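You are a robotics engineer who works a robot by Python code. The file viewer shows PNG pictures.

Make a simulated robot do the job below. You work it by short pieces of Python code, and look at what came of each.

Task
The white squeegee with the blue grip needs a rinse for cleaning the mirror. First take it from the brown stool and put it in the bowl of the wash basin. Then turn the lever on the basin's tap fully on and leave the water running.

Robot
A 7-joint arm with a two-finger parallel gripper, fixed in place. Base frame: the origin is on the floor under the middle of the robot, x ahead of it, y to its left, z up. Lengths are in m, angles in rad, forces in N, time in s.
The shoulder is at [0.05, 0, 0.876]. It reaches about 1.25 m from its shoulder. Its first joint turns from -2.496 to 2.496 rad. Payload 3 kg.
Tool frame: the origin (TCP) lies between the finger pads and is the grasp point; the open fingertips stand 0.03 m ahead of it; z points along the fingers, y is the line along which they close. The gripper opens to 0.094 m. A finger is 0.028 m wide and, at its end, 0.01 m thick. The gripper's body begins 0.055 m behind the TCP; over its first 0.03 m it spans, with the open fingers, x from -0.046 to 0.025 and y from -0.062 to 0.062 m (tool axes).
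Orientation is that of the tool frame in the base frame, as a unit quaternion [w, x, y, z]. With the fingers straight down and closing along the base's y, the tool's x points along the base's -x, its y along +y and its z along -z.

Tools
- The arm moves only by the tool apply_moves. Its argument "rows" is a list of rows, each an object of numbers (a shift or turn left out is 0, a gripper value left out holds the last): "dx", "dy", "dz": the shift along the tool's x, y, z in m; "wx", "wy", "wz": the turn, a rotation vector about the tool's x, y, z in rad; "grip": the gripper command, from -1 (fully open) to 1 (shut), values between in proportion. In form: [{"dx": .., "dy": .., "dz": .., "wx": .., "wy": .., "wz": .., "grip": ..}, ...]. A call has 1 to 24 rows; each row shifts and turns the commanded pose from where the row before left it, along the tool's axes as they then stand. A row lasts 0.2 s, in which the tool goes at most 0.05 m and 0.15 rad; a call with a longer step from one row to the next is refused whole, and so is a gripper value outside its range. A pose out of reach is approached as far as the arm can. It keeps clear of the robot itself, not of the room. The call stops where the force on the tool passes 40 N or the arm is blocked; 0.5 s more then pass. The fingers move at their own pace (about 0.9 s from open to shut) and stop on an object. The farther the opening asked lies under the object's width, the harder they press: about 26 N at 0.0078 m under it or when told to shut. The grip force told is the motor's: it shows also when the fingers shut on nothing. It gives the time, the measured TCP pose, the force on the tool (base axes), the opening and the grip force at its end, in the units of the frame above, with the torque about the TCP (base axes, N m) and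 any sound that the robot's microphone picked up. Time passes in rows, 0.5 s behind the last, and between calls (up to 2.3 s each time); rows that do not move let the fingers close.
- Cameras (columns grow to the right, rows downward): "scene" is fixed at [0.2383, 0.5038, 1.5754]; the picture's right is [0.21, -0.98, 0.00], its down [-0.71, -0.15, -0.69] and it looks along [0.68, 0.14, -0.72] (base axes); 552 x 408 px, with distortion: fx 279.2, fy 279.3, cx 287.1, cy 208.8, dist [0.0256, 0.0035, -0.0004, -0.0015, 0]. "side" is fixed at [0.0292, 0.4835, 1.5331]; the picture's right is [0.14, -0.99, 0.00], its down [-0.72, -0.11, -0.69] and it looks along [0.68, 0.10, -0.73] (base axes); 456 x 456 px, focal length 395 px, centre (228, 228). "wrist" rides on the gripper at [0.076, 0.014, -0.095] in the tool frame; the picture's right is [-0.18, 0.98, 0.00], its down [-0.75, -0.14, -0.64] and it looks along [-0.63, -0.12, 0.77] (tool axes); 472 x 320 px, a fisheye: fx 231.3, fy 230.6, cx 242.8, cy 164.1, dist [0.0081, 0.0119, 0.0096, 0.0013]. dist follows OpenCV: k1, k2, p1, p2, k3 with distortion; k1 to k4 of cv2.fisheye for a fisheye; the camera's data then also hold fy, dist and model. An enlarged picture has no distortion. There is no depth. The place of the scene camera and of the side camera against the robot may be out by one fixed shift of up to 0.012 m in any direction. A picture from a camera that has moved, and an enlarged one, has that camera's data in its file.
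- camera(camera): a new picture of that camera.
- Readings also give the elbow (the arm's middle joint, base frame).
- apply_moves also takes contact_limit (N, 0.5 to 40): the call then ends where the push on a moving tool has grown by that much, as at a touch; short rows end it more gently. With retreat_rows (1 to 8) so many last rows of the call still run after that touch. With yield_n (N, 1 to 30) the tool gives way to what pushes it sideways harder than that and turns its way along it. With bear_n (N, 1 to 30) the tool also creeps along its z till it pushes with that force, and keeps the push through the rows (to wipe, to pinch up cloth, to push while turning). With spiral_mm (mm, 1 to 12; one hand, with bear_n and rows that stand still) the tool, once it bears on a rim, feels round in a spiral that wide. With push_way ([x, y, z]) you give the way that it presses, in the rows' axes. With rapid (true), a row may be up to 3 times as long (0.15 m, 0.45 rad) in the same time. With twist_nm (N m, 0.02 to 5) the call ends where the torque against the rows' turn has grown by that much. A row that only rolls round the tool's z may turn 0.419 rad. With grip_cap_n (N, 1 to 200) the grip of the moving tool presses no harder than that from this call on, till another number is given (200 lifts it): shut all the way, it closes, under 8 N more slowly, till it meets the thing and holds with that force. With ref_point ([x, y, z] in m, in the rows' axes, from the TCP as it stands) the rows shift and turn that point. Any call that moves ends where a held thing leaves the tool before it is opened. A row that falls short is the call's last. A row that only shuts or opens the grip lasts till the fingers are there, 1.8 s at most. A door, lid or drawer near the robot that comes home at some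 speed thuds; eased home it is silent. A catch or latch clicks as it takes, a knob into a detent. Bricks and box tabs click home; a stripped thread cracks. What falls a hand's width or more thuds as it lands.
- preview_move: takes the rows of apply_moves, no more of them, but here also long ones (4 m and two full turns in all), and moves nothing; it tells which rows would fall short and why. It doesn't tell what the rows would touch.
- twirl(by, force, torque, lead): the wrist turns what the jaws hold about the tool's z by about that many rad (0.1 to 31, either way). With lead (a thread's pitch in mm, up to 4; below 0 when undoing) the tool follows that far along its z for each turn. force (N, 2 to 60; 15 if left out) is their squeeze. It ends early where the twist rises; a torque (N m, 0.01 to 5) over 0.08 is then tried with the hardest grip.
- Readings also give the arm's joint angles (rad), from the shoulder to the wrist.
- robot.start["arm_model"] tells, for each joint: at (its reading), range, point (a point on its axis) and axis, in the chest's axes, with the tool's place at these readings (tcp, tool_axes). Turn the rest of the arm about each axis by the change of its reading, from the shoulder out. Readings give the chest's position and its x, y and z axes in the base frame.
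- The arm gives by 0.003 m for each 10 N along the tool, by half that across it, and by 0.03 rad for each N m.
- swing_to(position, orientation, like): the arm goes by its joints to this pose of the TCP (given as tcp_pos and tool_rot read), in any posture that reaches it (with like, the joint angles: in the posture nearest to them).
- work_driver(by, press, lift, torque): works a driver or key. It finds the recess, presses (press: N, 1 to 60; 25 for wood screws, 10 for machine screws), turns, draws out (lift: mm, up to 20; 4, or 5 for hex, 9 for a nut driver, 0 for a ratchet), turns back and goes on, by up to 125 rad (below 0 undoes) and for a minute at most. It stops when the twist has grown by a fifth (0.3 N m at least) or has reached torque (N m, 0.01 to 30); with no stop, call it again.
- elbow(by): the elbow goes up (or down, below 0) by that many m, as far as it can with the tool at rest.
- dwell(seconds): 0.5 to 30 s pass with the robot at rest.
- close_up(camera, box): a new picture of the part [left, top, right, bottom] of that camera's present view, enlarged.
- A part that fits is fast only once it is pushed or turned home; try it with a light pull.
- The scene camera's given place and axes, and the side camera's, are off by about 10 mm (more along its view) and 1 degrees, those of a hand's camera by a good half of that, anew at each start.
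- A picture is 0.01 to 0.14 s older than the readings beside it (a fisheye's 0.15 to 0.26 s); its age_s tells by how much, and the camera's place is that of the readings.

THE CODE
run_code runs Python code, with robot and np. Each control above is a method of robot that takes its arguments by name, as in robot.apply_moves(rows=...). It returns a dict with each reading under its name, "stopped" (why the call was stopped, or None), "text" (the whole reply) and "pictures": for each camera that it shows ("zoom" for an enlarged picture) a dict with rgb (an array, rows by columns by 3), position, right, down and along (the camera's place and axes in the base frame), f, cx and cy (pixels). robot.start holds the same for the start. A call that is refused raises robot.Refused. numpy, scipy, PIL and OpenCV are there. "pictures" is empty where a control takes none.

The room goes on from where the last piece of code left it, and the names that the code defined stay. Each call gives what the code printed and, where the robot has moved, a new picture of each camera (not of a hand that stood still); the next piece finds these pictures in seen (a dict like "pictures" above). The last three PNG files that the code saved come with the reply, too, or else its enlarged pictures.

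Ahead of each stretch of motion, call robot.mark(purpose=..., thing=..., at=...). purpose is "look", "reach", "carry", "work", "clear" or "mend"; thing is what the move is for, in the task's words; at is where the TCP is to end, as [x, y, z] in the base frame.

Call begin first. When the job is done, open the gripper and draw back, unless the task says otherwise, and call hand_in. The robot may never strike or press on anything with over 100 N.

Request:
begin()

```text
The code runs in /workdir/runs/start0.
time: 0.0
tcp_pos: [0.6033, 0.2598, 1.1668]
tool_rot: [0.0, 0.0, 1.0, -0.001]
ft_force: [-0.2, -0.1, -0.3]
torque: [0.02, 0.01, 0.0]
finger_gap: 0.0941
grip_force: 0.0
joint angles: [-0.436, 0.152, -0.002, 0.274, 0.002, 0.531, 0.436]
elbow: [0.365, 0.1433, 1.4721]
chest position: [-0.0007, -0.0002, 0.9618]
chest axes: [[1.0, 0.0004, -0.0001], [-0.0004, 1.0, -0.0001], [0.0001, 0.0001, 1.0]]
at 0 s; pictures: scene, wrist, side
```

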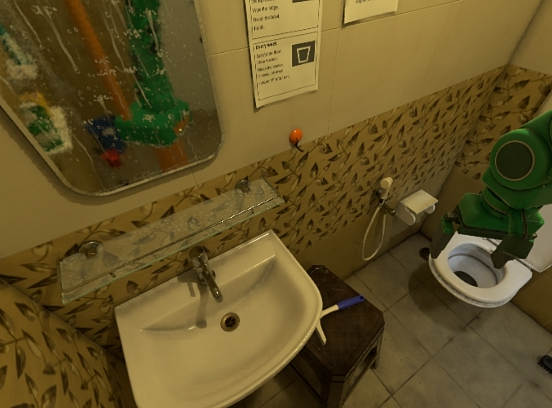

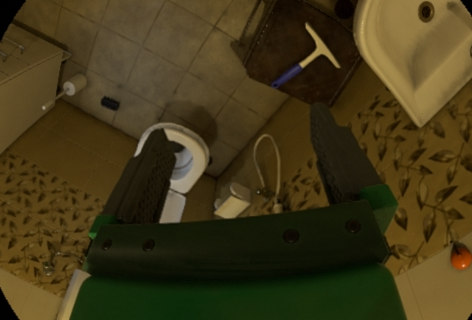

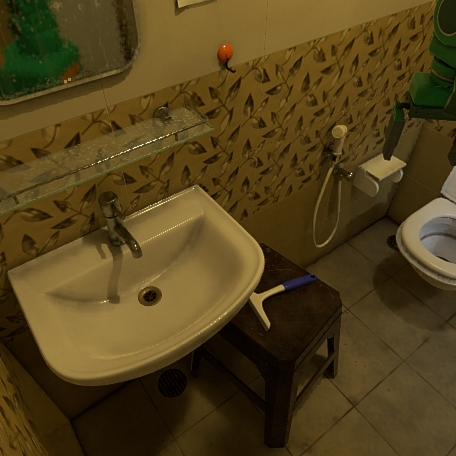

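```python
import numpy as np, json
s=robot.start
for k,v in s.items():
    if k!='pictures': print(k, v)
for k,p in s['pictures'].items():
    print(k,{a:(b if a!='rgb' else b.shape) for a,b in p.items()})
z1=robot.close_up(camera='side',box=[225,240,345,360])
z2=robot.close_up(camera='side',box=[75,175,175,275])
z3=robot.close_up(camera='scene',box=[170,235,250,315])
for z in (z1,z2,z3): print({a:(b if a!='rgb' else b.shape) for a,b in z['pictures']['zoom'].items()})
```

```text
stopped None
text time: 0.0
tcp_pos: [0.6033, 0.2598, 1.1668]
tool_rot: [0.0, 0.0, 1.0, -0.001]
ft_force: [-0.2, -0.1, -0.3]
torque: [0.02, 0.01, 0.0]
finger_gap: 0.0941
grip_force: 0.0
joint angles: [-0.436, 0.152, -0.002, 0.274, 0.002, 0.531, 0.436]
elbow: [0.365, 0.1433, 1.4721]
chest position: [-0.0007, -0.0002, 0.9618]
chest axes: [[1.0, 0.0004, -0.0001], [-0.0004, 1.0, -0.0001], [0.0001, 0.0001, 1.0]]
time 0.0
tcp_pos [0.6033, 0.2598, 1.1668]
tool_rot [0.0, 0.0, 1.0, -0.001]
ft_force [-0.2, -0.1, -0.3]
torque [0.02, 0.01, 0.0]
finger_gap 0.0941
grip_force 0.0
joint angles [-0.436, 0.152, -0.002, 0.274, 0.002, 0.531, 0.436]
elbow [0.365, 0.1433, 1.4721]
chest position [-0.0007, -0.0002, 0.9618]
chest axes [[1.0, 0.0004, -0.0001], [-0.0004, 1.0, -0.0001], [0.0001, 0.0001, 1.0]]
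arm_model {'at': [-0.43563, 0.15184, -0.0014, 0.27367, 0.00244, 0.53041, 0.43651], 'range': [[-2.46091, 2.46091], [-0.41888, 0.64577], [-0.62832, 0.62832], [-0.29671, 0.64577], [-2.86234, 2.86234], [-0.68068, 0.68068], [-3.00197, 3.00197]], 'point': [[0.0499, -0.0001, -0.0848], [0.0833, 0.0155, 0.1592], [0.1486, 0.046, 0.3061], [0.3638, 0.147, 0.5083], [0.438, 0.1816, 0.51], [0.6028, 0.2585, 0.4009], [0.6028, 0.2585, 0.3409]], 'axis': [[0.0001, 0.0001, -1.0], [-1.2659, 2.7198, 0.0001], [1.6283, 0.7579, -0.88], [-1.692, 3.6245, -0.0094], [0.9059, 0.423, 0.0204], [-1.2692, 2.7183, 0.0001], [0.0, 0.0, -1.0]], 'slides': [False, False, False, False, False, False, False], 'tcp': [0.6028, 0.2585, 0.2059], 'tool_axes': [[-1.0, -0.0004, 0.0], [-0.0004, 1.0, 0.0], [0.0, 0.0, -1.0]]}
scene {'position': array([0.2383, 0.5038, 1.5754]), 'right': array([ 0.2058, -0.9786,  0.    ]), 'down': array([-0.7083, -0.1489, -0.69  ]), 'along': array([ 0.6753,  0.142 , -0.7238]), 'f': 279.2, 'cx': 287.1, 'cy': 208.8, 'fy': 279.3, 'dist': array([ 0.0256,  0.0035, -0.0004, -0.0015,  0.    ]), 'model': 'radial', 'age_s': 0.018, 'rgb': (408, 552, 3)}
wrist {'position': array([0.5273, 0.2723, 1.2606]), 'right': array([0.1833, 0.983 , 0.0014]), 'down': array([ 0.7528, -0.1412,  0.6429]), 'along': array([ 0.6322, -0.1168, -0.766 ]), 'f': 231.3, 'cx': 242.8, 'cy': 164.1, 'fy': 230.6, 'dist': array([0.0081, 0.0119, 0.0096, 0.0013]), 'model': 'fisheye', 'age_s': 0.222, 'rgb': (320, 472, 3)}
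side {'position': array([0.0292, 0.4835, 1.5331]), 'right': array([ 0.1444, -0.9895,  0.    ]), 'down': array([-0.7204, -0.1051, -0.6856]), 'along': array([ 0.6784,  0.099 , -0.728 ]), 'f': 395.0, 'cx': 228.0, 'cy': 228.0, 'age_s': 0.025, 'rgb': (456, 456, 3)}
{'position': array([0.0292, 0.4835, 1.5331]), 'right': array([ 0.1444, -0.9895,  0.    ]), 'down': array([-0.7204, -0.1051, -0.6856]), 'along': array([ 0.6784,  0.099 , -0.728 ]), 'f': 1501.0, 'cx': 11.4, 'cy': -45.6, 'age_s': 0.025, 'rgb': (456, 456, 3)}
{'position': array([0.0292, 0.4835, 1.5331]), 'right': array([ 0.1444, -0.9895,  0.    ]), 'down': array([-0.7204, -0.1051, -0.6856]), 'along': array([ 0.6784,  0.099 , -0.728 ]), 'f': 1801.2, 'cx': 697.7, 'cy': 241.7, 'age_s': 0.025, 'rgb': (456, 456, 3)}
{'position': array([0.2383, 0.5038, 1.5754]), 'right': array([ 0.2058, -0.9786,  0.    ]), 'down': array([-0.7083, -0.1489, -0.69  ]), 'along': array([ 0.6753,  0.142 , -0.7238]), 'f': 1438.9, 'cx': 670.6, 'cy': -134.4, 'age_s': 0.018, 'rgb': (411, 552, 3)}
at 0 s; pictures: 002_zoom.png, 003_zoom.png, 004_zoom.png
```

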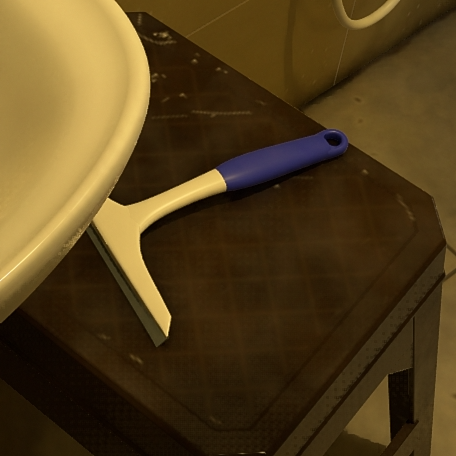

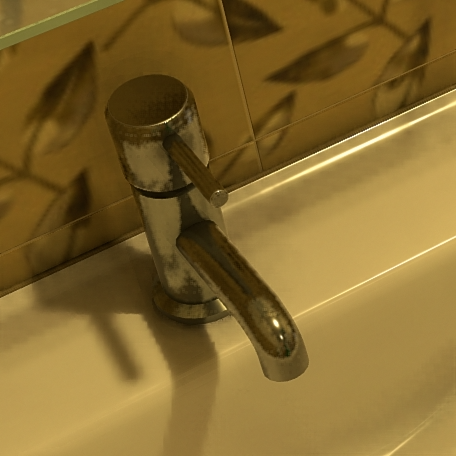

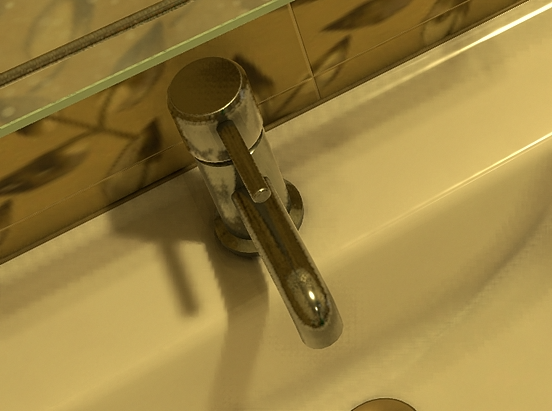

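```python
z4=robot.close_up(camera='scene',box=[235,0,335,110])
z5=robot.close_up(camera='scene',box=[295,275,385,355])
z6=robot.close_up(camera='wrist',box=[230,0,370,110])
for z in (z4,z5,z6): print({a:(b if a!='rgb' else b.shape) for a,b in z['pictures']['zoom'].items()})
```

```text
{'position': array([0.2383, 0.5038, 1.5754]), 'right': array([ 0.2058, -0.9786,  0.    ]), 'down': array([-0.7083, -0.1489, -0.69  ]), 'along': array([ 0.6753,  0.142 , -0.7238]), 'f': 1069.7, 'cx': 283.5, 'cy': 787.3, 'age_s': 0.018, 'rgb': (411, 552, 3)}
{'position': array([0.2383, 0.5038, 1.5754]), 'right': array([ 0.2058, -0.9786,  0.    ]), 'down': array([-0.7083, -0.1489, -0.69  ]), 'along': array([ 0.6753,  0.142 , -0.7238]), 'f': 1447.7, 'cx': 2.1, 'cy': -342.3, 'age_s': 0.018, 'rgb': (411, 552, 3)}
{'position': array([0.5273, 0.2723, 1.2606]), 'right': array([0.1833, 0.983 , 0.0014]), 'down': array([ 0.7528, -0.1412,  0.6429]), 'along': array([ 0.6322, -0.1168, -0.766 ]), 'f': 582.6, 'cx': 38.4, 'cy': 585.9, 'age_s': 0.222, 'rgb': (472, 472, 3)}
at 0 s; pictures: 005_zoom.png, 006_zoom.png, 007_zoom.png
```

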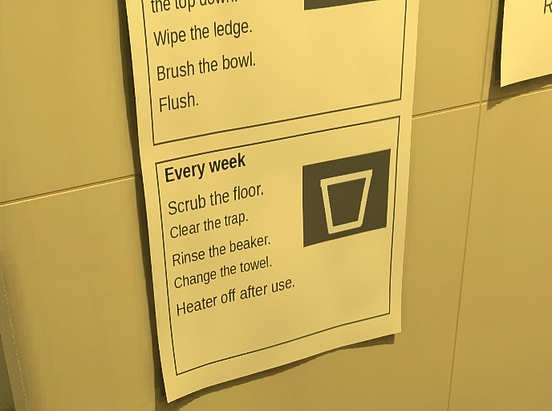

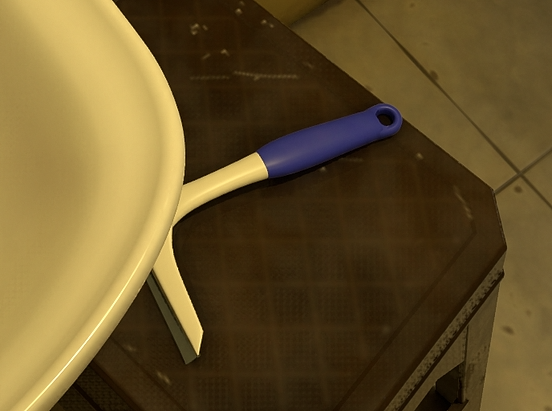

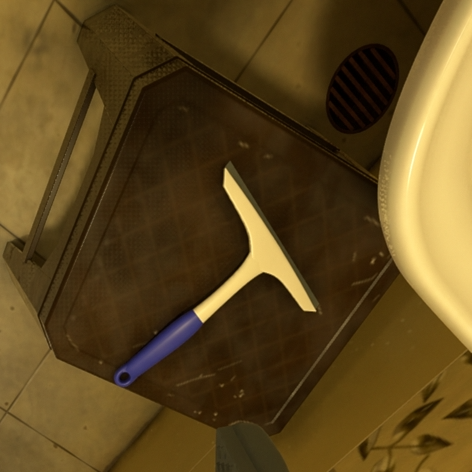

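```python
import cv2
from scipy.spatial.transform import Rotation as Rot
from PIL import Image
def P(z): return z['pictures']['zoom']
def ray(c,uv):
    u,v=uv
    fy=c.get('fy',c['f'])
    K=np.array([[c['f'],0,c['cx']],[0,fy,c['cy']],[0,0,1.]])
    if 'dist' in c and c.get('model')=='fisheye':
        x,y=cv2.fisheye.undistortPoints(np.array([[[u,v]]],float),K,np.array(c['dist'],float))[0,0]
    elif 'dist' in c:
        x,y=cv2.undistortPoints(np.array([[[u,v]]],float),K,np.array(c['dist'],float))[0,0]
    else:
        x,y=(u-c['cx'])/c['f'],(v-c['cy'])/fy
    d=x*np.array(c['right'])+y*np.array(c['down'])+np.array(c['along'])
    return np.array(c['position'],float),d/np.linalg.norm(d)
def proj(c,X):
    X=np.atleast_2d(np.array(X,float))
    Q=(X-c['position'])@np.array([c['right'],c['down'],c['along']]).T
    fy=c.get('fy',c['f'])
    K=np.array([[c['f'],0,c['cx']],[0,fy,c['cy']],[0,0,1.]])
    if 'dist' in c and c.get('model')=='fisheye':
        return cv2.fisheye.projectPoints(Q[None],np.zeros(3),np.zeros(3),K,np.array(c['dist'],float))[0][0]
    if 'dist' in c:
        return cv2.projectPoints(Q,np.zeros(3),np.zeros(3),K,np.array(c['dist'],float))[0][:,0]
    return np.stack([Q[:,0]/Q[:,2]*c['f']+c['cx'],Q[:,1]/Q[:,2]*fy+c['cy']],1)
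def tri(*obs):
    A=np.zeros((3,3));b=np.zeros(3);rs=[]
    for c,uv in obs:
        o,d=ray(c,uv);M=np.eye(3)-np.outer(d,d);A+=M;b+=M@o;rs.append((o,M))
    X=np.linalg.solve(A,b)
    return X,[round(float(np.linalg.norm(M@(X-o))),4) for o,M in rs]
def onz(c,uv,z):
    o,d=ray(c,uv);return o+d*(z-o[2])/d[2]
np.set_printoptions(precision=4,suppress=True)
S0=s['pictures']
print('hole',tri((P(z1),(333,139)),(P(z5),(385,118)),(P(z6),(124,377))))
print('joint',tri((P(z1),(222,180)),(P(z5),(263,165)),(P(z6),(198,315))))
print('blade tip',tri((P(z1),(160,346)),(P(z5),(188,363)),(P(z6),(230,161))))
print('blade tip2',tri((P(z1),(171,318)),(P(z5),(203,331)),(P(z6),(224,183))))
print('tap top',tri((P(z2),(146,100)),(P(z3),(205,86))))
print('lever tip',tri((P(z2),(220,198)),(P(z3),(261,195))))
print('lever root',tri((P(z2),(173,145)),(P(z3),(226,128))))
print('spout',tri((P(z2),(286,370)),(P(z3),(322,335))))
print('drain',tri((S0['side'],(150,296)),(S0['scene'],(230,322)),(S0['wrist'],(426,11))))
print('basin back right corner',tri((S0['side'],(197,185)),(S0['scene'],(272,230)),(S0['wrist'],(418,126))))
print('basin back left corner',tri((S0['side'],(8,272)),(S0['scene'],(115,308))))
print('orange',tri((S0['side'],(226,51)),(S0['scene'],(296,135)),(S0['wrist'],(461,258))))
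for k in S0: Image.fromarray(S0[k]['rgb']).resize((S0[k]['rgb'].shape[1]*2,S0[k]['rgb'].shape[0]*2),Image.LANCZOS).save(f'big_{k}.png')
```

```text
hole (array([0.8109, 0.325 , 0.5146]), [0.0027, 0.0076, 0.0092])
joint (array([0.7481, 0.4159, 0.5265]), [0.0031, 0.008, 0.0101])
blade tip (array([0.6067, 0.4541, 0.501 ]), [0.0027, 0.0098, 0.012])
blade tip2 (array([0.6249, 0.4468, 0.5124]), [0.0025, 0.0089, 0.0102])
tap top (array([0.5999, 0.8207, 0.976 ]), [0.0017, 0.0017])
lever tip (array([0.5514, 0.7713, 0.968 ]), [0.0012, 0.0012])
lever root (array([0.5867, 0.8066, 0.9619]), [0.0014, 0.0014])
spout (array([0.5256, 0.7468, 0.8839]), [0.0021, 0.0021])
drain (array([0.5584, 0.7604, 0.681 ]), [0.0014, 0.0102, 0.0093])
basin back right corner (array([0.845 , 0.687 , 0.8149]), [0.0037, 0.0071, 0.0045])
basin back left corner (array([0.4625, 1.0144, 0.8594]), [0.0031, 0.0031])
orange (array([0.9202, 0.6195, 1.1541]), [0.0041, 0.0039, 0.0011])
at 0 s; pictures: big_scene.png, big_wrist.png, big_side.png
```

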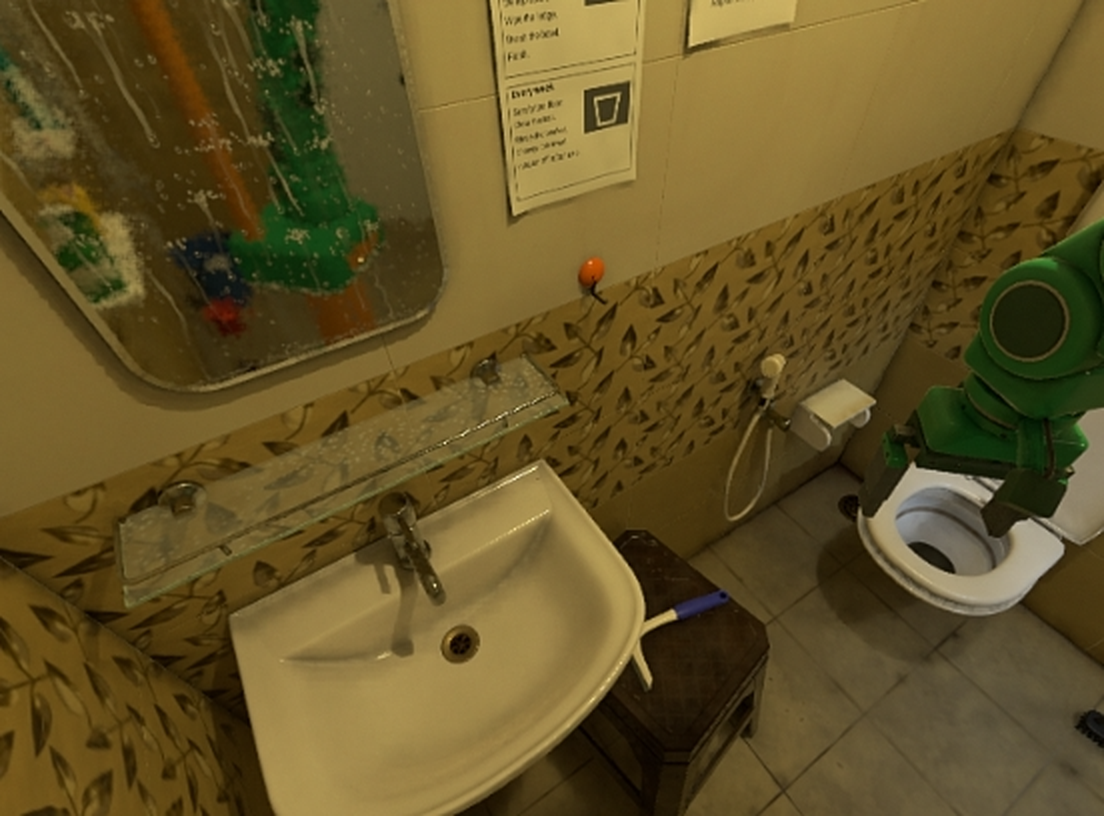

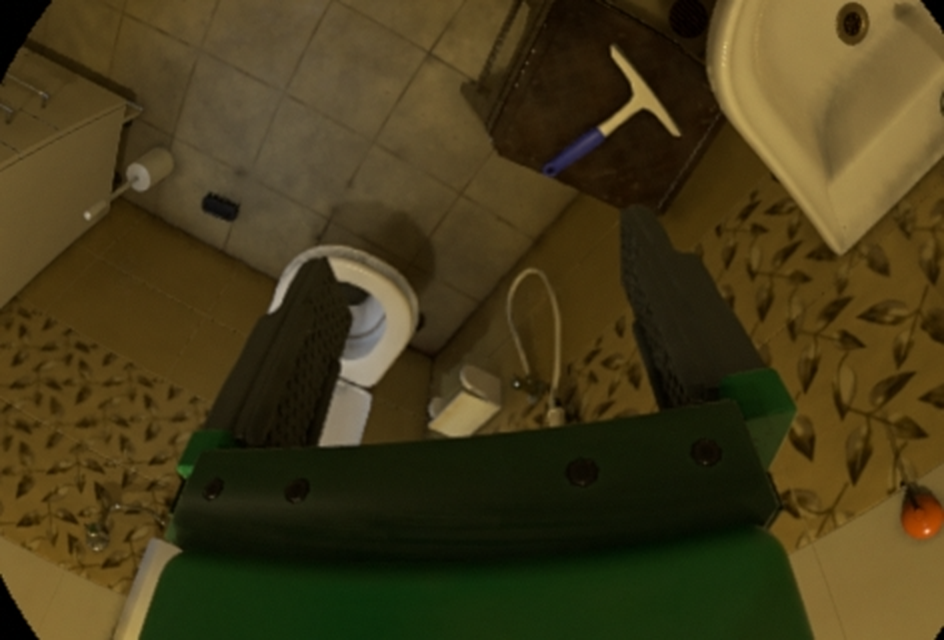

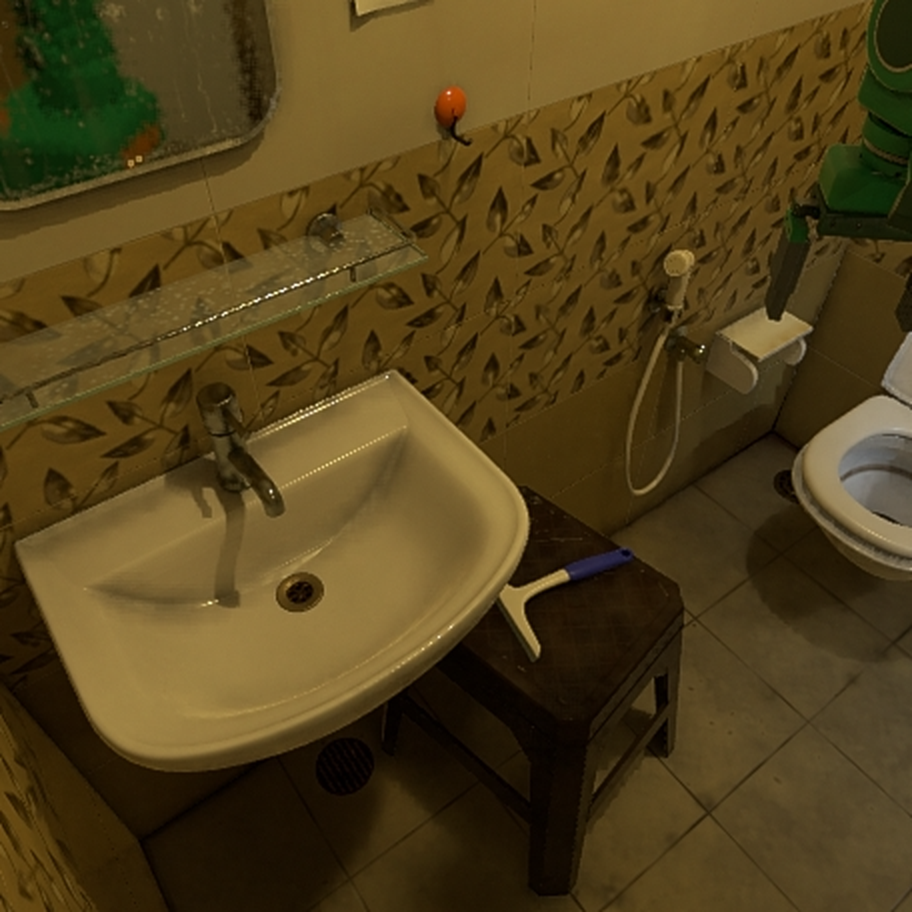

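```python
def mosaic(cam,boxes,F,W,H,cx,cy):
    acc=np.zeros((H,W,3),np.float32);wt=np.zeros((H,W),np.float32)
    for b in boxes:
        c=P(robot.close_up(camera=cam,box=[int(x) for x in b]))
        k=F/c['f']
        M=np.array([[k,0,cx-k*c['cx']],[0,k,cy-k*c['cy']]])
        h,w=c['rgb'].shape[:2]
        m=np.minimum(np.minimum(np.arange(h),np.arange(h)[::-1])[:,None],np.minimum(np.arange(w),np.arange(w)[::-1])[None,:]).astype(np.float32)
        m=np.clip(m-1,0,20)
        im=cv2.warpAffine(c['rgb'].astype(np.float32),M,(W,H),flags=cv2.INTER_CUBIC)
        mm=cv2.warpAffine(m,M,(W,H))
        acc+=im*mm[...,None];wt+=mm
    out=dict(position=c['position'],right=c['right'],down=c['down'],along=c['along'],f=F,cx=cx,cy=cy)
    out['rgb']=np.clip(acc/np.maximum(wt,1e-3)[...,None],0,255).astype(np.uint8)
    return out
bx=[[x,y,x+160,y+160] for x in (0,148,296) for y in (0,148,296)]
MS=mosaic('side',bx,395*3,1368,1368,684,684)
bx=[[x,y,x+150,y+112] for x in (0,134,268,402) for y in (0,99,198,296)]
MC=mosaic('scene',bx,279.2*3,1656,1224,861,626)
def save(c,name,box=None,k=1,gam=0.75):
    im=c['rgb'] if isinstance(c,dict) else c
    if box: im=im[box[1]:box[3],box[0]:box[2]]
    im=(255*(im/255.)**gam).astype(np.uint8)
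    if k!=1: im=cv2.resize(im,None,fx=k,fy=k,interpolation=cv2.INTER_CUBIC)
    Image.fromarray(im).save(name)
save(MS,'MS.png');save(MC,'MC.png')
def R_of(q): return Rot.from_quat([q[1],q[2],q[3],q[0]]).as_matrix()
def q_of(R):
    q=Rot.from_matrix(R).as_quat();return [float(q[3]),float(q[0]),float(q[1]),float(q[2])]
def row(p0,R0,p1,R1,grip=None):
    d=R0.T@(np.array(p1)-p0);w=Rot.from_matrix(R0.T@R1).as_rotvec()
    r=dict(dx=float(d[0]),dy=float(d[1]),dz=float(d[2]),wx=float(w[0]),wy=float(w[1]),wz=float(w[2]))
    if grip is not None:r['grip']=float(grip)
    return r
def frame(z,x):
    z=np.array(z,float);z/=np.linalg.norm(z);x=np.array(x,float);x=x-z*(x@z);x/=np.linalg.norm(x)
    return np.stack([x,np.cross(z,x),z],1)
p0=np.array(s['tcp_pos']);R0=R_of(s['tool_rot'])
for xd in ([-0.57,0.82,0],[0.57,-0.82,0]):
    print(robot.preview_move(rows=[row(p0,R0,[0.77,0.385,0.51],frame([0,0,-1],xd))])['text'])
```

```text
every row is in reach
every row is in reach
at 0 s; pictures: scene, wrist, side, MS.png, MC.png
```

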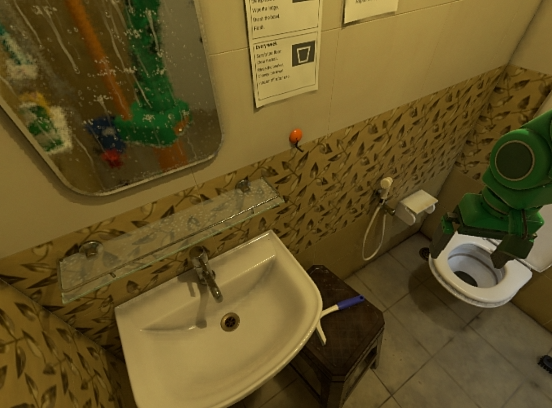

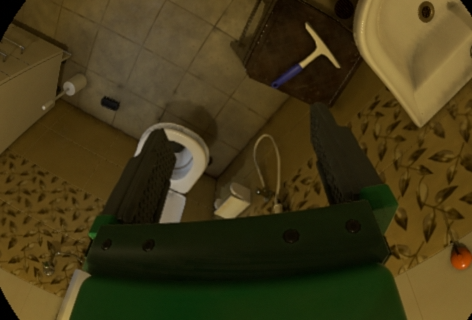

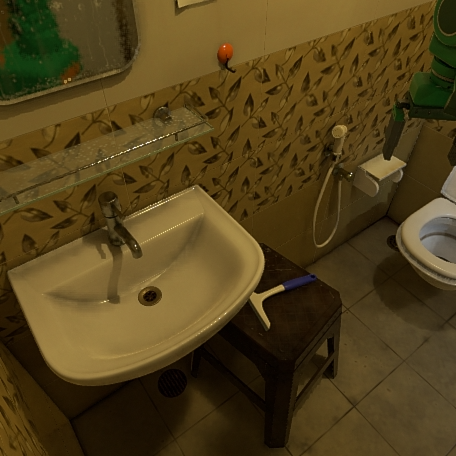

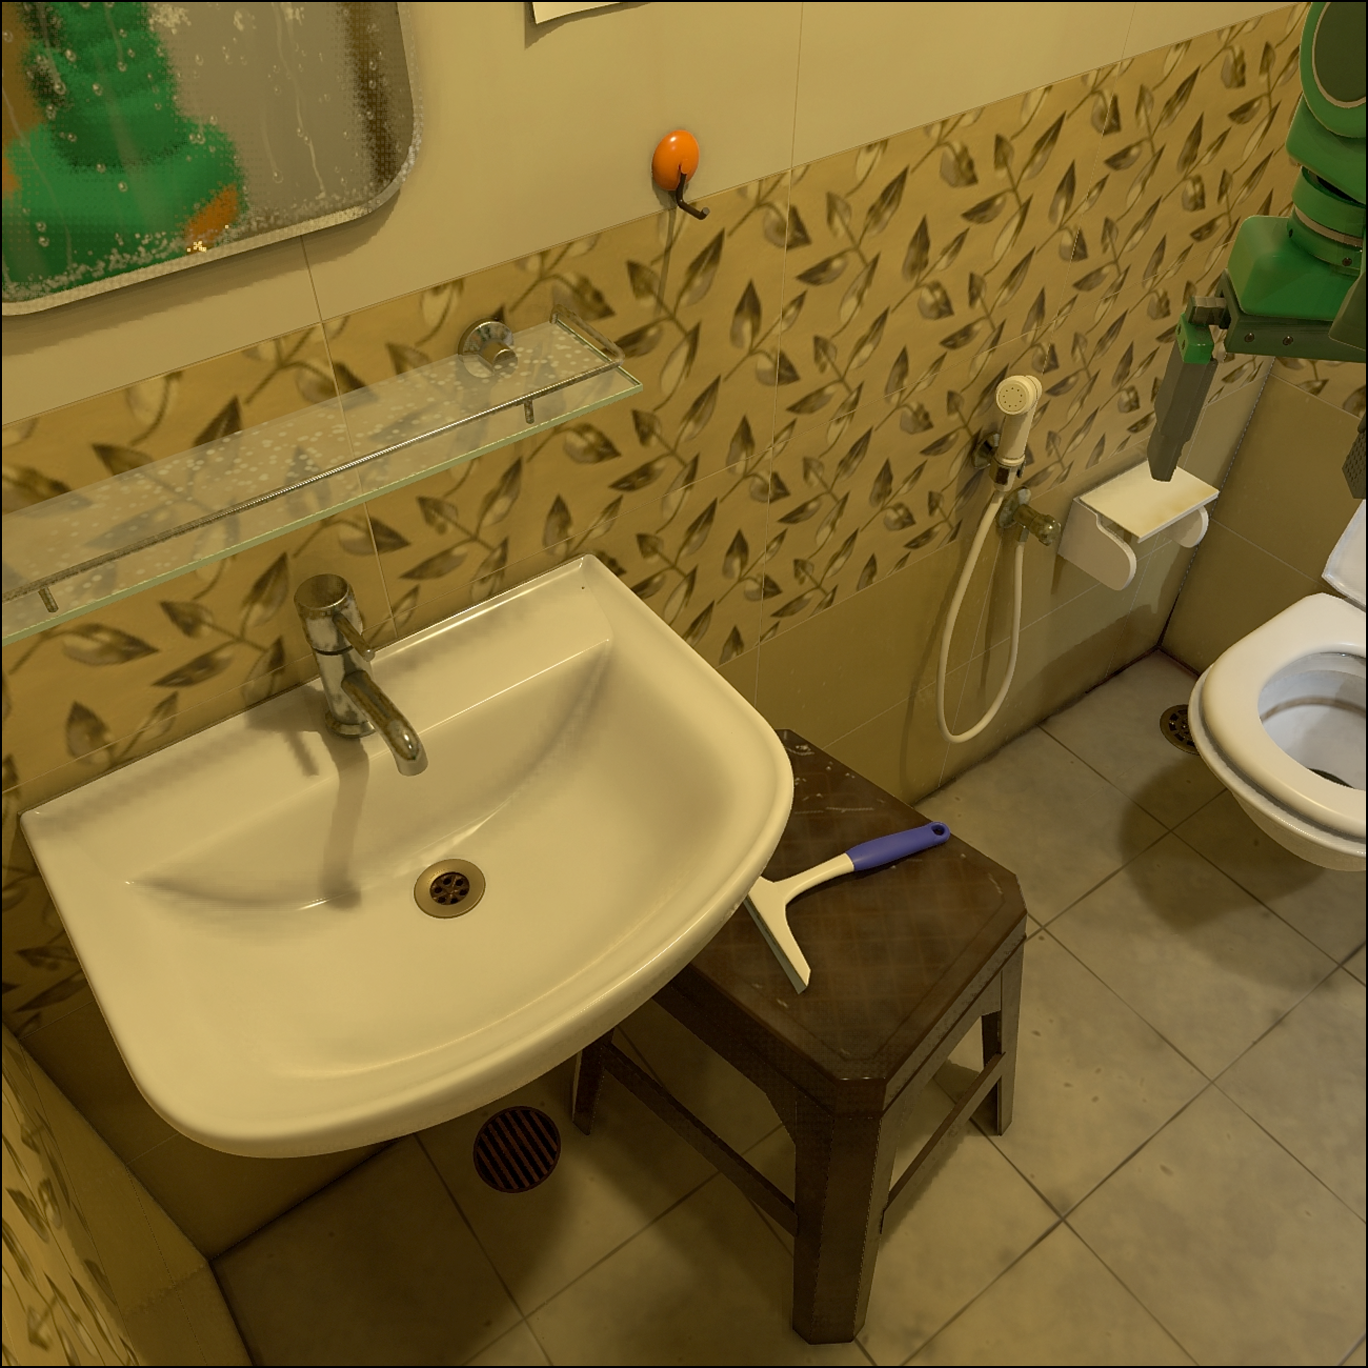

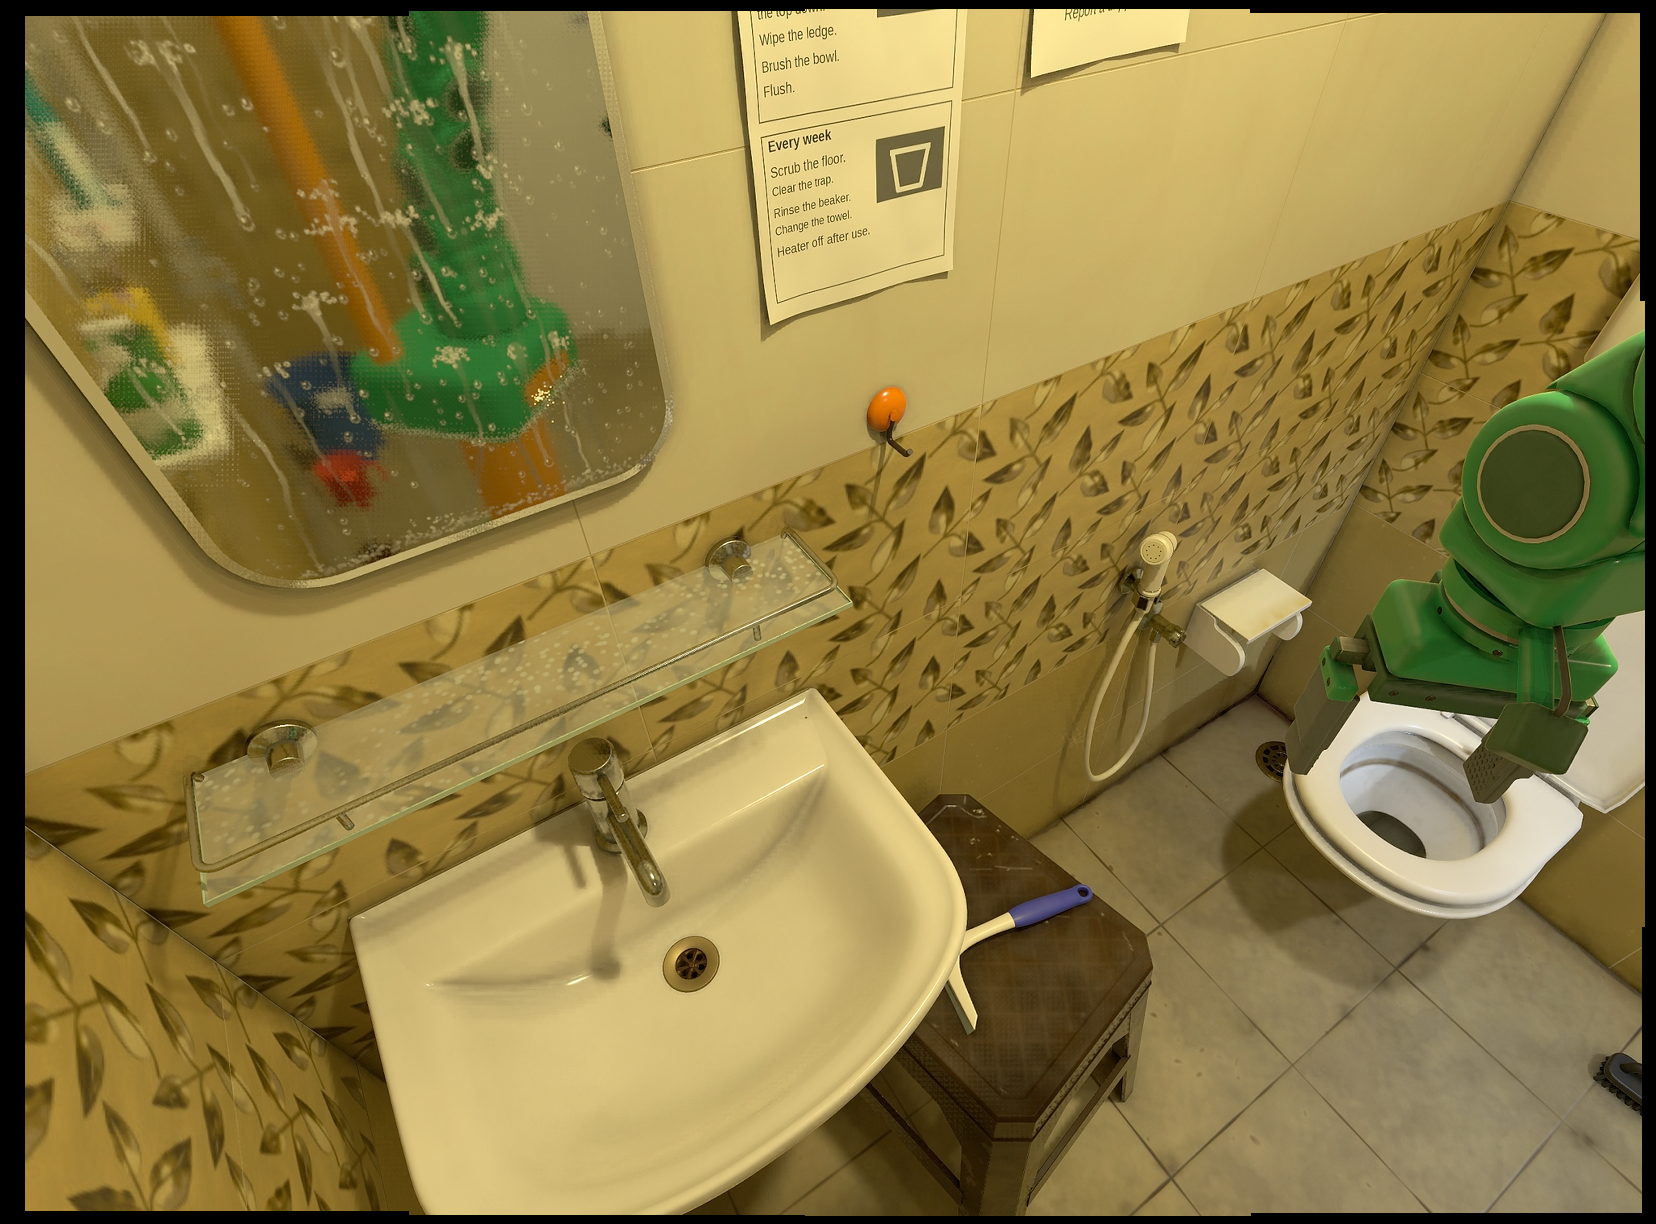

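```python
def mosaic_v(cam,boxes,F,W,H,cx,cy,Rv):
    # Rv rows: right, down, along of the virtual camera
    acc=np.zeros((H,W,3),np.float32);wt=np.zeros((H,W),np.float32)
    Kv=np.array([[F,0,cx],[0,F,cy],[0,0,1.]])
    for b in boxes:
        try: c=P(robot.close_up(camera=cam,box=[int(x) for x in b]))
        except Exception as e: print(b,e);continue
        K=np.array([[c['f'],0,c['cx']],[0,c['f'],c['cy']],[0,0,1.]])
        Rc=np.array([c['right'],c['down'],c['along']])
        M=Kv@Rv@np.linalg.inv(Rc)@np.linalg.inv(K)
        h,w=c['rgb'].shape[:2]
        m=np.minimum(np.minimum(np.arange(h),np.arange(h)[::-1])[:,None],np.minimum(np.arange(w),np.arange(w)[::-1])[None,:]).astype(np.float32)
        m=np.clip(m-1,0,20)*(c['f']/F)**4
        im=cv2.warpPerspective(c['rgb'].astype(np.float32),M,(W,H),flags=cv2.INTER_CUBIC)
        mm=cv2.warpPerspective(m,M,(W,H))
        acc+=im*mm[...,None];wt+=mm
    out=dict(position=c['position'],right=Rv[0],down=Rv[1],along=Rv[2],f=F,cx=cx,cy=cy)
    out['rgb']=np.clip(acc/np.maximum(wt,1e-6)[...,None],0,255).astype(np.uint8)
    return out
def lookR(along,up=[0,0,1]):
    a=np.array(along,float);a/=np.linalg.norm(a);r=np.cross(a,up);r/=np.linalg.norm(r);return np.array([r,np.cross(a,r),a])
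bx=[[x,y,x+100,y+80] for x in (100,170,240,305,372) for y in (0,60,120,190)]
MW0=mosaic_v('wrist',bx,700,1600,1300,800,650,lookR([0.45,0.25,-0.85]))
save(MW0,'MW0.png')
```

```text
at 0 s; pictures: MW0.png
```

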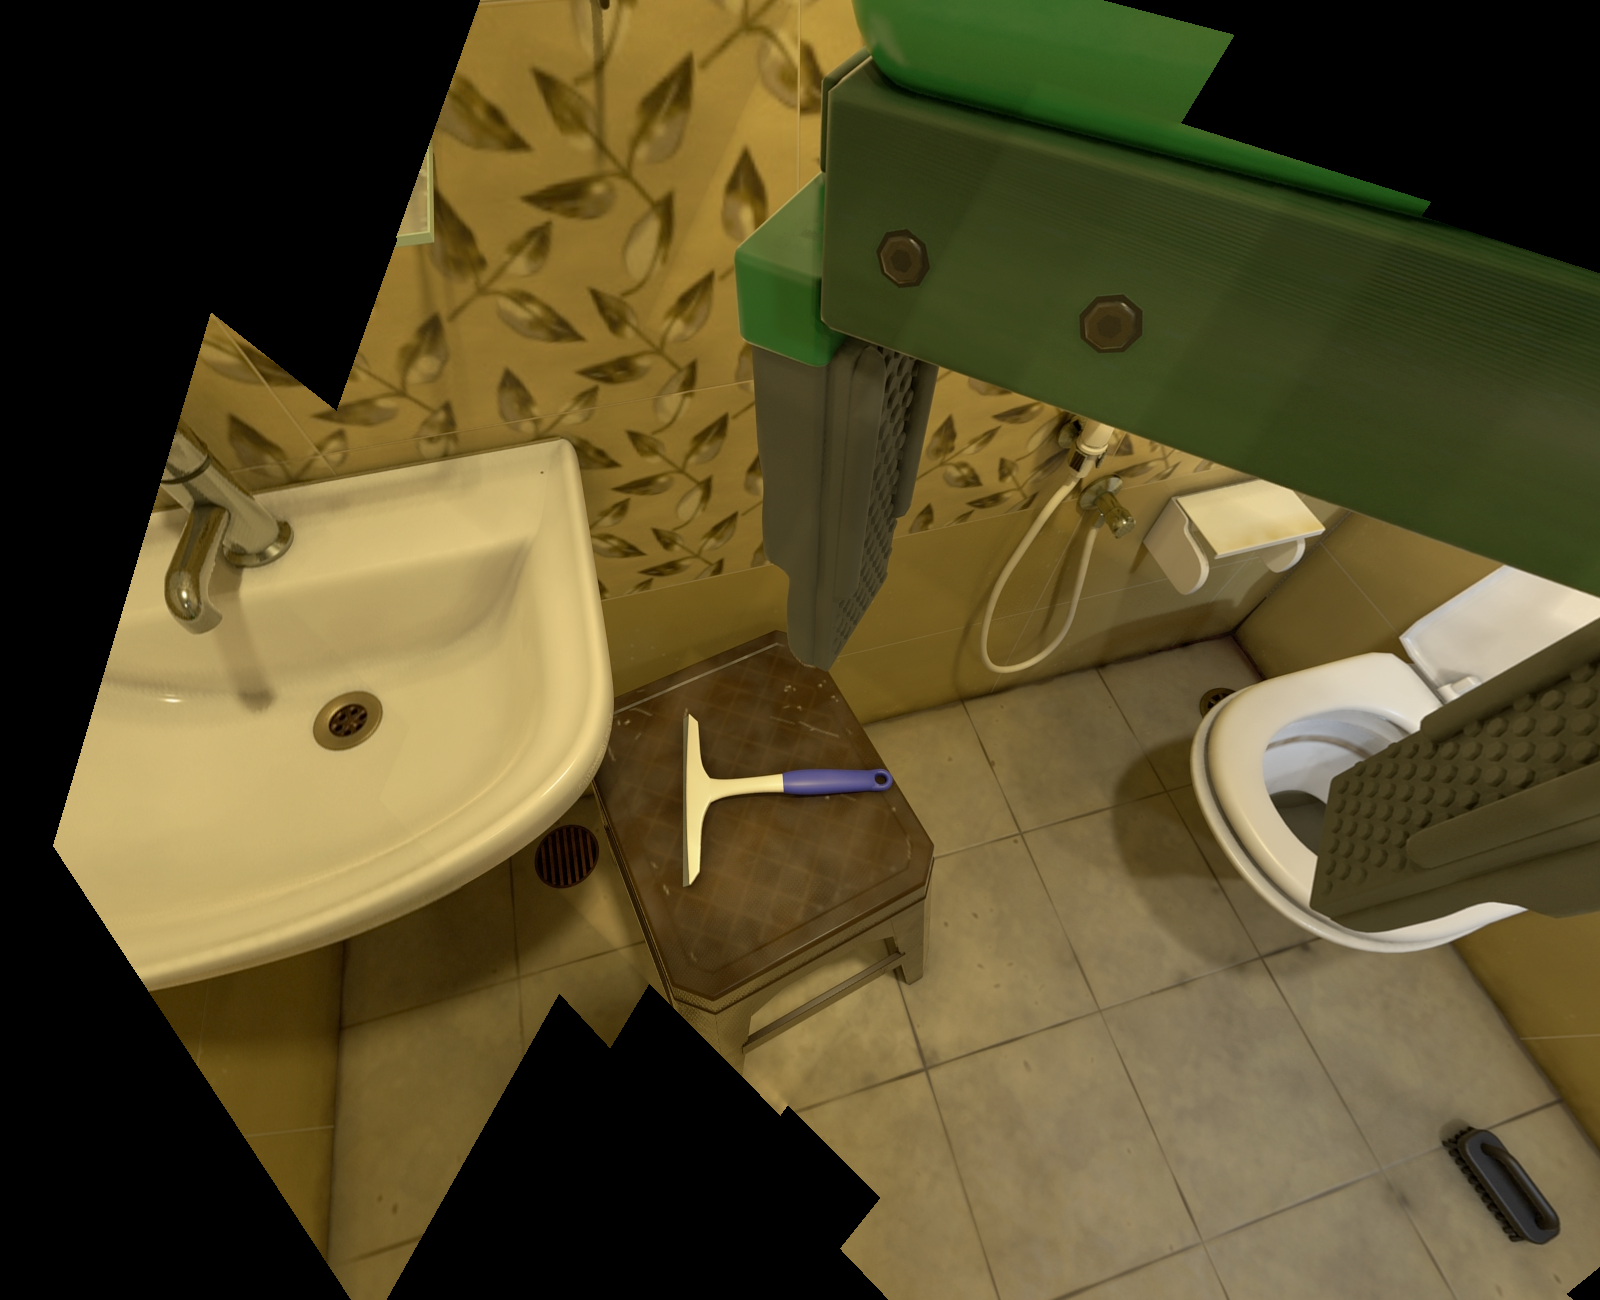

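```python
from scipy.optimize import least_squares
for nm,c,pts in (('MS',MS,[(1171,833),(1043,928),(1212,1083),(1062,1219),(1040,726),(524,1319),(1160,648),(517,1149)]),('MC',MC,[(1263,871),(1397,969),(1292,1066),(1171,1179),(1159,925),(1256,692),(1163,752),(1061,819)]),('MW',MW0,[(1021,833),(1101,1010),(926,1069),(1262,958),(1381,1168),(1200,1240),(1235,633),(567,856),(963,702),(1099,667),(519,975)])):
    print(nm,[(p,tuple(onz(c,p,0)[:2].round(3))) for p in pts])
sift=cv2.SIFT_create(12000,contrastThreshold=0.015)
def feats(c):
    g=cv2.cvtColor(c['rgb'],cv2.COLOR_RGB2GRAY);g=cv2.createCLAHE(2.0,(8,8)).apply(g)
    k,d=sift.detectAndCompute(g,None);return np.array([x.pt for x in k]),d
def rays(c,uv):
    d=((uv[:,0]-c['cx'])/c['f'])[:,None]*c['right']+((uv[:,1]-c['cy'])/c['f'])[:,None]*c['down']+c['along']
    return d/np.linalg.norm(d,axis=1)[:,None]
def match(c1,c2,f1,f2,ratio=0.75,tol=0.025):
    m=cv2.BFMatcher().knnMatch(f1[1],f2[1],k=2);out=[]
    for a,b in m:
        if a.distance<ratio*b.distance:
            u,v=f1[0][a.queryIdx],f2[0][a.trainIdx]
            X,r=tri((c1,u),(c2,v))
            dist=(X-c1['position'])@c1['along']
            if 0.1<dist<3 and r[0]<tol*dist/2 and X[2]>-0.3: out.append((u,v,X))
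    return out
FS,FC,FW0=feats(MS),feats(MC),feats(MW0)
mSC=match(MS,MC,FS,FC);mSW=match(MS,MW0,FS,FW0,0.8,0.04);mCW=match(MC,MW0,FC,FW0,0.8,0.04)
print(len(mSC),len(mSW),len(mCW))
import matplotlib;matplotlib.use('Agg');import matplotlib.pyplot as plt
fig,ax=plt.subplots(1,1,figsize=(10,10))
for m,col in ((mSC,'r'),(mSW,'g'),(mCW,'b')):
    X=np.array([x[2] for x in m]);ax.plot(X[:,0],X[:,1],col+'.',ms=3)
ax.set_aspect('equal');ax.grid();plt.savefig('pts.png',dpi=80)
```

```text
MS [((1171, 833), (np.float64(1.248), np.float64(-0.121))), ((1043, 928), (np.float64(1.041), np.float64(0.091))), ((1212, 1083), (np.float64(0.829), np.float64(-0.12))), ((1062, 1219), (np.float64(0.619), np.float64(0.093))), ((1040, 726), (np.float64(1.448), np.float64(0.072))), ((524, 1319), (np.float64(0.411), np.float64(0.73))), ((1160, 648), (np.float64(1.673), np.float64(-0.157))), ((517, 1149), (np.float64(0.606), np.float64(0.787)))]
MC [((1263, 871), (np.float64(1.203), np.float64(-0.128))), ((1397, 969), (np.float64(1.048), np.float64(-0.35))), ((1292, 1066), (np.float64(0.832), np.float64(-0.134))), ((1171, 1179), (np.float64(0.617), np.float64(0.078))), ((1159, 925), (np.float64(1.043), np.float64(0.083))), ((1256, 692), (np.float64(1.689), np.float64(-0.167))), ((1163, 752), (np.float64(1.462), np.float64(0.06))), ((1061, 819), (np.float64(1.24), np.float64(0.279)))]
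MW [((1021, 833), (np.float64(1.05), np.float64(0.103))), ((1101, 1010), (np.float64(0.839), np.float64(-0.107))), ((926, 1069), (np.float64(0.628), np.float64(0.105))), ((1262, 958), (np.float64(1.044), np.float64(-0.319))), ((1381, 1168), (np.float64(0.835), np.float64(-0.523))), ((1200, 1240), (np.float64(0.625), np.float64(-0.311))), ((1235, 633), (np.float64(1.683), np.float64(-0.149))), ((567, 856), (np.float64(0.616), np.float64(0.798))), ((963, 702), (np.float64(1.247), np.float64(0.297))), ((1099, 667), (np.float64(1.46), np.float64(0.081))), ((519, 975), (np.float64(0.425), np.float64(0.743)))]
1076 441 344
Traceback (most recent call last):
  File "code6", line 24, in <module>
    import matplotlib;matplotlib.use('Agg');import matplotlib.pyplot as plt
    ^^^^^^^^^^^^^^^^^
ModuleNotFoundError: No module named 'matplotlib'
at 0 s; pictures: none, as the robot has not moved
```

```python
def adj(c,d,wristR=None):
    # d: 6 (shift, rotvec) in base axes, or in tool axes when wristR is given
    t,w=np.array(d[:3]),np.array(d[3:])
    if wristR is not None: t,w=wristR@t,wristR@w
    Q=Rot.from_rotvec(w).as_matrix();o=dict(c)
    o['position']=np.array(c['position'])+t
    for k in('right','down','along'):o[k]=Q@np.array(c[k])
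    return o
def tri2(c1,u,c2,v):
    d1,d2=rays(c1,u),rays(c2,v);o1,o2=c1['position'],c2['position']
    b=o2-o1;n=np.cross(d1,d2);nn=(n**2).sum(1)
    t1=(np.cross(b,d2)*n).sum(1)/nn;t2=(np.cross(b,d1)*n).sum(1)/nn
    X=(o1+t1[:,None]*d1+o2+t2[:,None]*d2)/2
    e=(n@b)/np.sqrt(nn)/np.sqrt(t1**2+t2**2)
    return X,e
def arr(m): return np.array([x[0] for x in m]),np.array([x[1] for x in m])
pairs=[('S','C')+arr(mSC),('S','W0')+arr(mSW),('C','W0')+arr(mCW)]
floor=[dict(S=(1043,928),C=(1159,925),W0=(1021,833)),dict(S=(1212,1083),C=(1292,1066),W0=(1101,1010)),dict(S=(1062,1219),C=(1171,1179),W0=(926,1069)),dict(C=(1397,969),W0=(1262,958)),dict(S=(1040,726),C=(1163,752),W0=(1099,667)),dict(S=(517,1149),W0=(567,856)),dict(S=(524,1319),W0=(519,975)),dict(C=(1061,819),W0=(963,702))]
free=[dict(S=(583,588),C=(805,717),W0=(542,472)),dict(S=(450,888),C=(691,964),W0=(348,720)),dict(S=(937,829),C=(1083,892),W0=(881,778)),dict(S=(801,992),C=(970,1033),W0=(683,886)),dict(S=(1219,494),C=(1311,602),W0=(1324,528)),dict(S=(1138,538),C=(1248,640),W0=(1218,556)),dict(S=(641,384),C=(852,599),W0=(433,232))]
views={'W0':(MW0,R0)}
def cams(x):
    C={'S':adj(MS,x[0:6]),'C':adj(MC,x[6:12])}
    for k,(c,R) in views.items(): C[k]=adj(c,x[12:18],R)
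    return C
def trin(C,o):
    A=np.zeros((3,3));b=np.zeros(3);L=[]
    for k,uv in o.items():
        p,d=ray(C[k],uv);M=np.eye(3)-np.outer(d,d);A+=M;b+=M@p;L.append((k,uv))
    X=np.linalg.solve(A,b)
    return X,np.concatenate([proj(C[k],X)[0]-uv for k,uv in L])
wallmask=None
def res(x,sig=0.001):
    C=cams(x);r=[]
    for i,(a,b,u,v) in enumerate(pairs):
        X,e=tri2(C[a],u,C[b],v);r.append(e/sig*0.5)
        if wallmask is not None and i<len(wallmask):
            n=np.array([np.cos(x[18]),np.sin(x[18]),0]);r.append((X[wallmask[i]]@n-x[19])/0.004*0.5)
    for o in floor:
        X,e=trin(C,o);r.append(e/1.5);r.append([X[2]/0.004])
    for o in free:
        X,e=trin(C,o);r.append(e/1.0)
    r=np.concatenate(r)
    r=np.sign(r)*np.sqrt(2*np.log1p(r**2/2)*1.0)
    pr=np.concatenate([x[0:3]/0.011,x[3:6]/0.012,x[6:9]/0.011,x[9:12]/0.012,x[12:15]/0.004,x[15:18]/0.007])
    return np.concatenate([r,pr])
x=np.zeros(20);x[18]=0.8;x[19]=1.08
for sig in (0.01,0.003,0.001):
    x=least_squares(res,x,args=(sig,),x_scale=0.01).x
print(x)
C=cams(x)
# wall
Xs=[tri2(C[a],u,C[b],v) for a,b,u,v in pairs]
X,e=Xs[1];ok=np.abs(e)<0.002;print([ (np.abs(e)<0.002).mean() for X_,e in Xs])
best=None;rng=np.random.default_rng(0)
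XX=X[ok]
for i in range(500):
    t=XX[rng.choice(len(XX),3,replace=False)];n=np.cross(t[1]-t[0],t[2]-t[0]);n/=np.linalg.norm(n)+1e-12
    k=(np.abs((XX-t[0])@n)<0.004)
    if best is None or k.sum()>best.sum():best=k
m=XX[best].mean(0);n=np.linalg.svd(XX[best]-m)[2][2];n*=np.sign(n[0]);print(best.sum(),n,m@n)
wallmask=[(np.abs((X_-m)@n)<0.015)&(np.abs(e)<0.002) for X_,e in Xs]
x[18]=np.arctan2(n[1],n[0]);x[19]=m[:2]@n[:2]
x=least_squares(res,x,x_scale=0.01).x;print(x);C=cams(x)
for o in floor+free: print(*trin(C,o))
```

```text
[ 0.0029  0.0017 -0.0088  0.0005 -0.0096  0.0008  0.0131  0.0012 -0.0041
  0.0114 -0.0042 -0.0066  0.0021 -0.0004 -0.0025  0.0066 -0.0061 -0.0039
  0.8     1.08  ]
[np.float64(0.9776951672862454), np.float64(0.8934240362811792), np.float64(0.936046511627907)]
145 [ 0.0117  0.005  -0.9999] 0.0027089482090295962
[ 0.0111 -0.002  -0.0164  0.0054 -0.0008  0.0007  0.0185 -0.003  -0.014
  0.0163  0.005  -0.0068  0.0039  0.0007  0.006   0.0017  0.0031 -0.004
  0.4549  0.7216]
[1.0357 0.1063 0.0085] [-1.0916  0.4717  1.1046 -0.5481 -0.3467  0.0584]
[ 0.8291 -0.1043  0.0029] [ 0.0108  0.8709  0.2605 -1.3906 -0.5701  0.4004]
[0.6183 0.1075 0.014 ] [ 0.3381  1.0232  0.1426 -1.2765 -0.5566  0.0924]
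[ 1.0346 -0.3137  0.0037] [-0.0904 -0.1263  0.0448  0.0453]
[ 1.4491  0.0826 -0.0029] [ 0.1555 -0.7599 -0.7604  0.5918  0.6713  0.0763]
[0.6048 0.7857 0.0211] [ 0.3133  0.3928 -0.1306 -0.3249]
[0.4163 0.7325 0.0155] [-0.5945 -0.5815  0.2292  0.5607]
[ 1.2349  0.2978 -0.0004] [ 0.0115  0.0337  0.0107 -0.1009]
[0.8039 0.6886 0.8104] [-0.7219 -0.3963  0.5033  0.1297  0.0807  0.2146]
[0.5601 0.7595 0.6828] [-0.2908  0.2145  0.3086 -0.3157 -0.1292  0.0759]
[0.8127 0.3315 0.5074] [ 0.4905  0.4636 -0.2707 -0.8502 -0.3098  0.3404]
[0.607  0.4587 0.5043] [-0.3165 -0.9672 -0.458   0.2778  0.5378  0.7163]
[ 1.4088 -0.0366  0.5334] [-1.2734 -1.4005 -0.1167 -0.2437  0.7385  1.9633]
[1.2959 0.0789 0.5332] [ 0.8544  0.5994 -0.2793  0.3273 -0.105  -1.2491]
[0.7543 0.619  1.0563] [ 0.3274 -0.934  -0.5103  0.8999  0.5828 -0.2425]
at 0 s; pictures: none, as the robot has not moved
```

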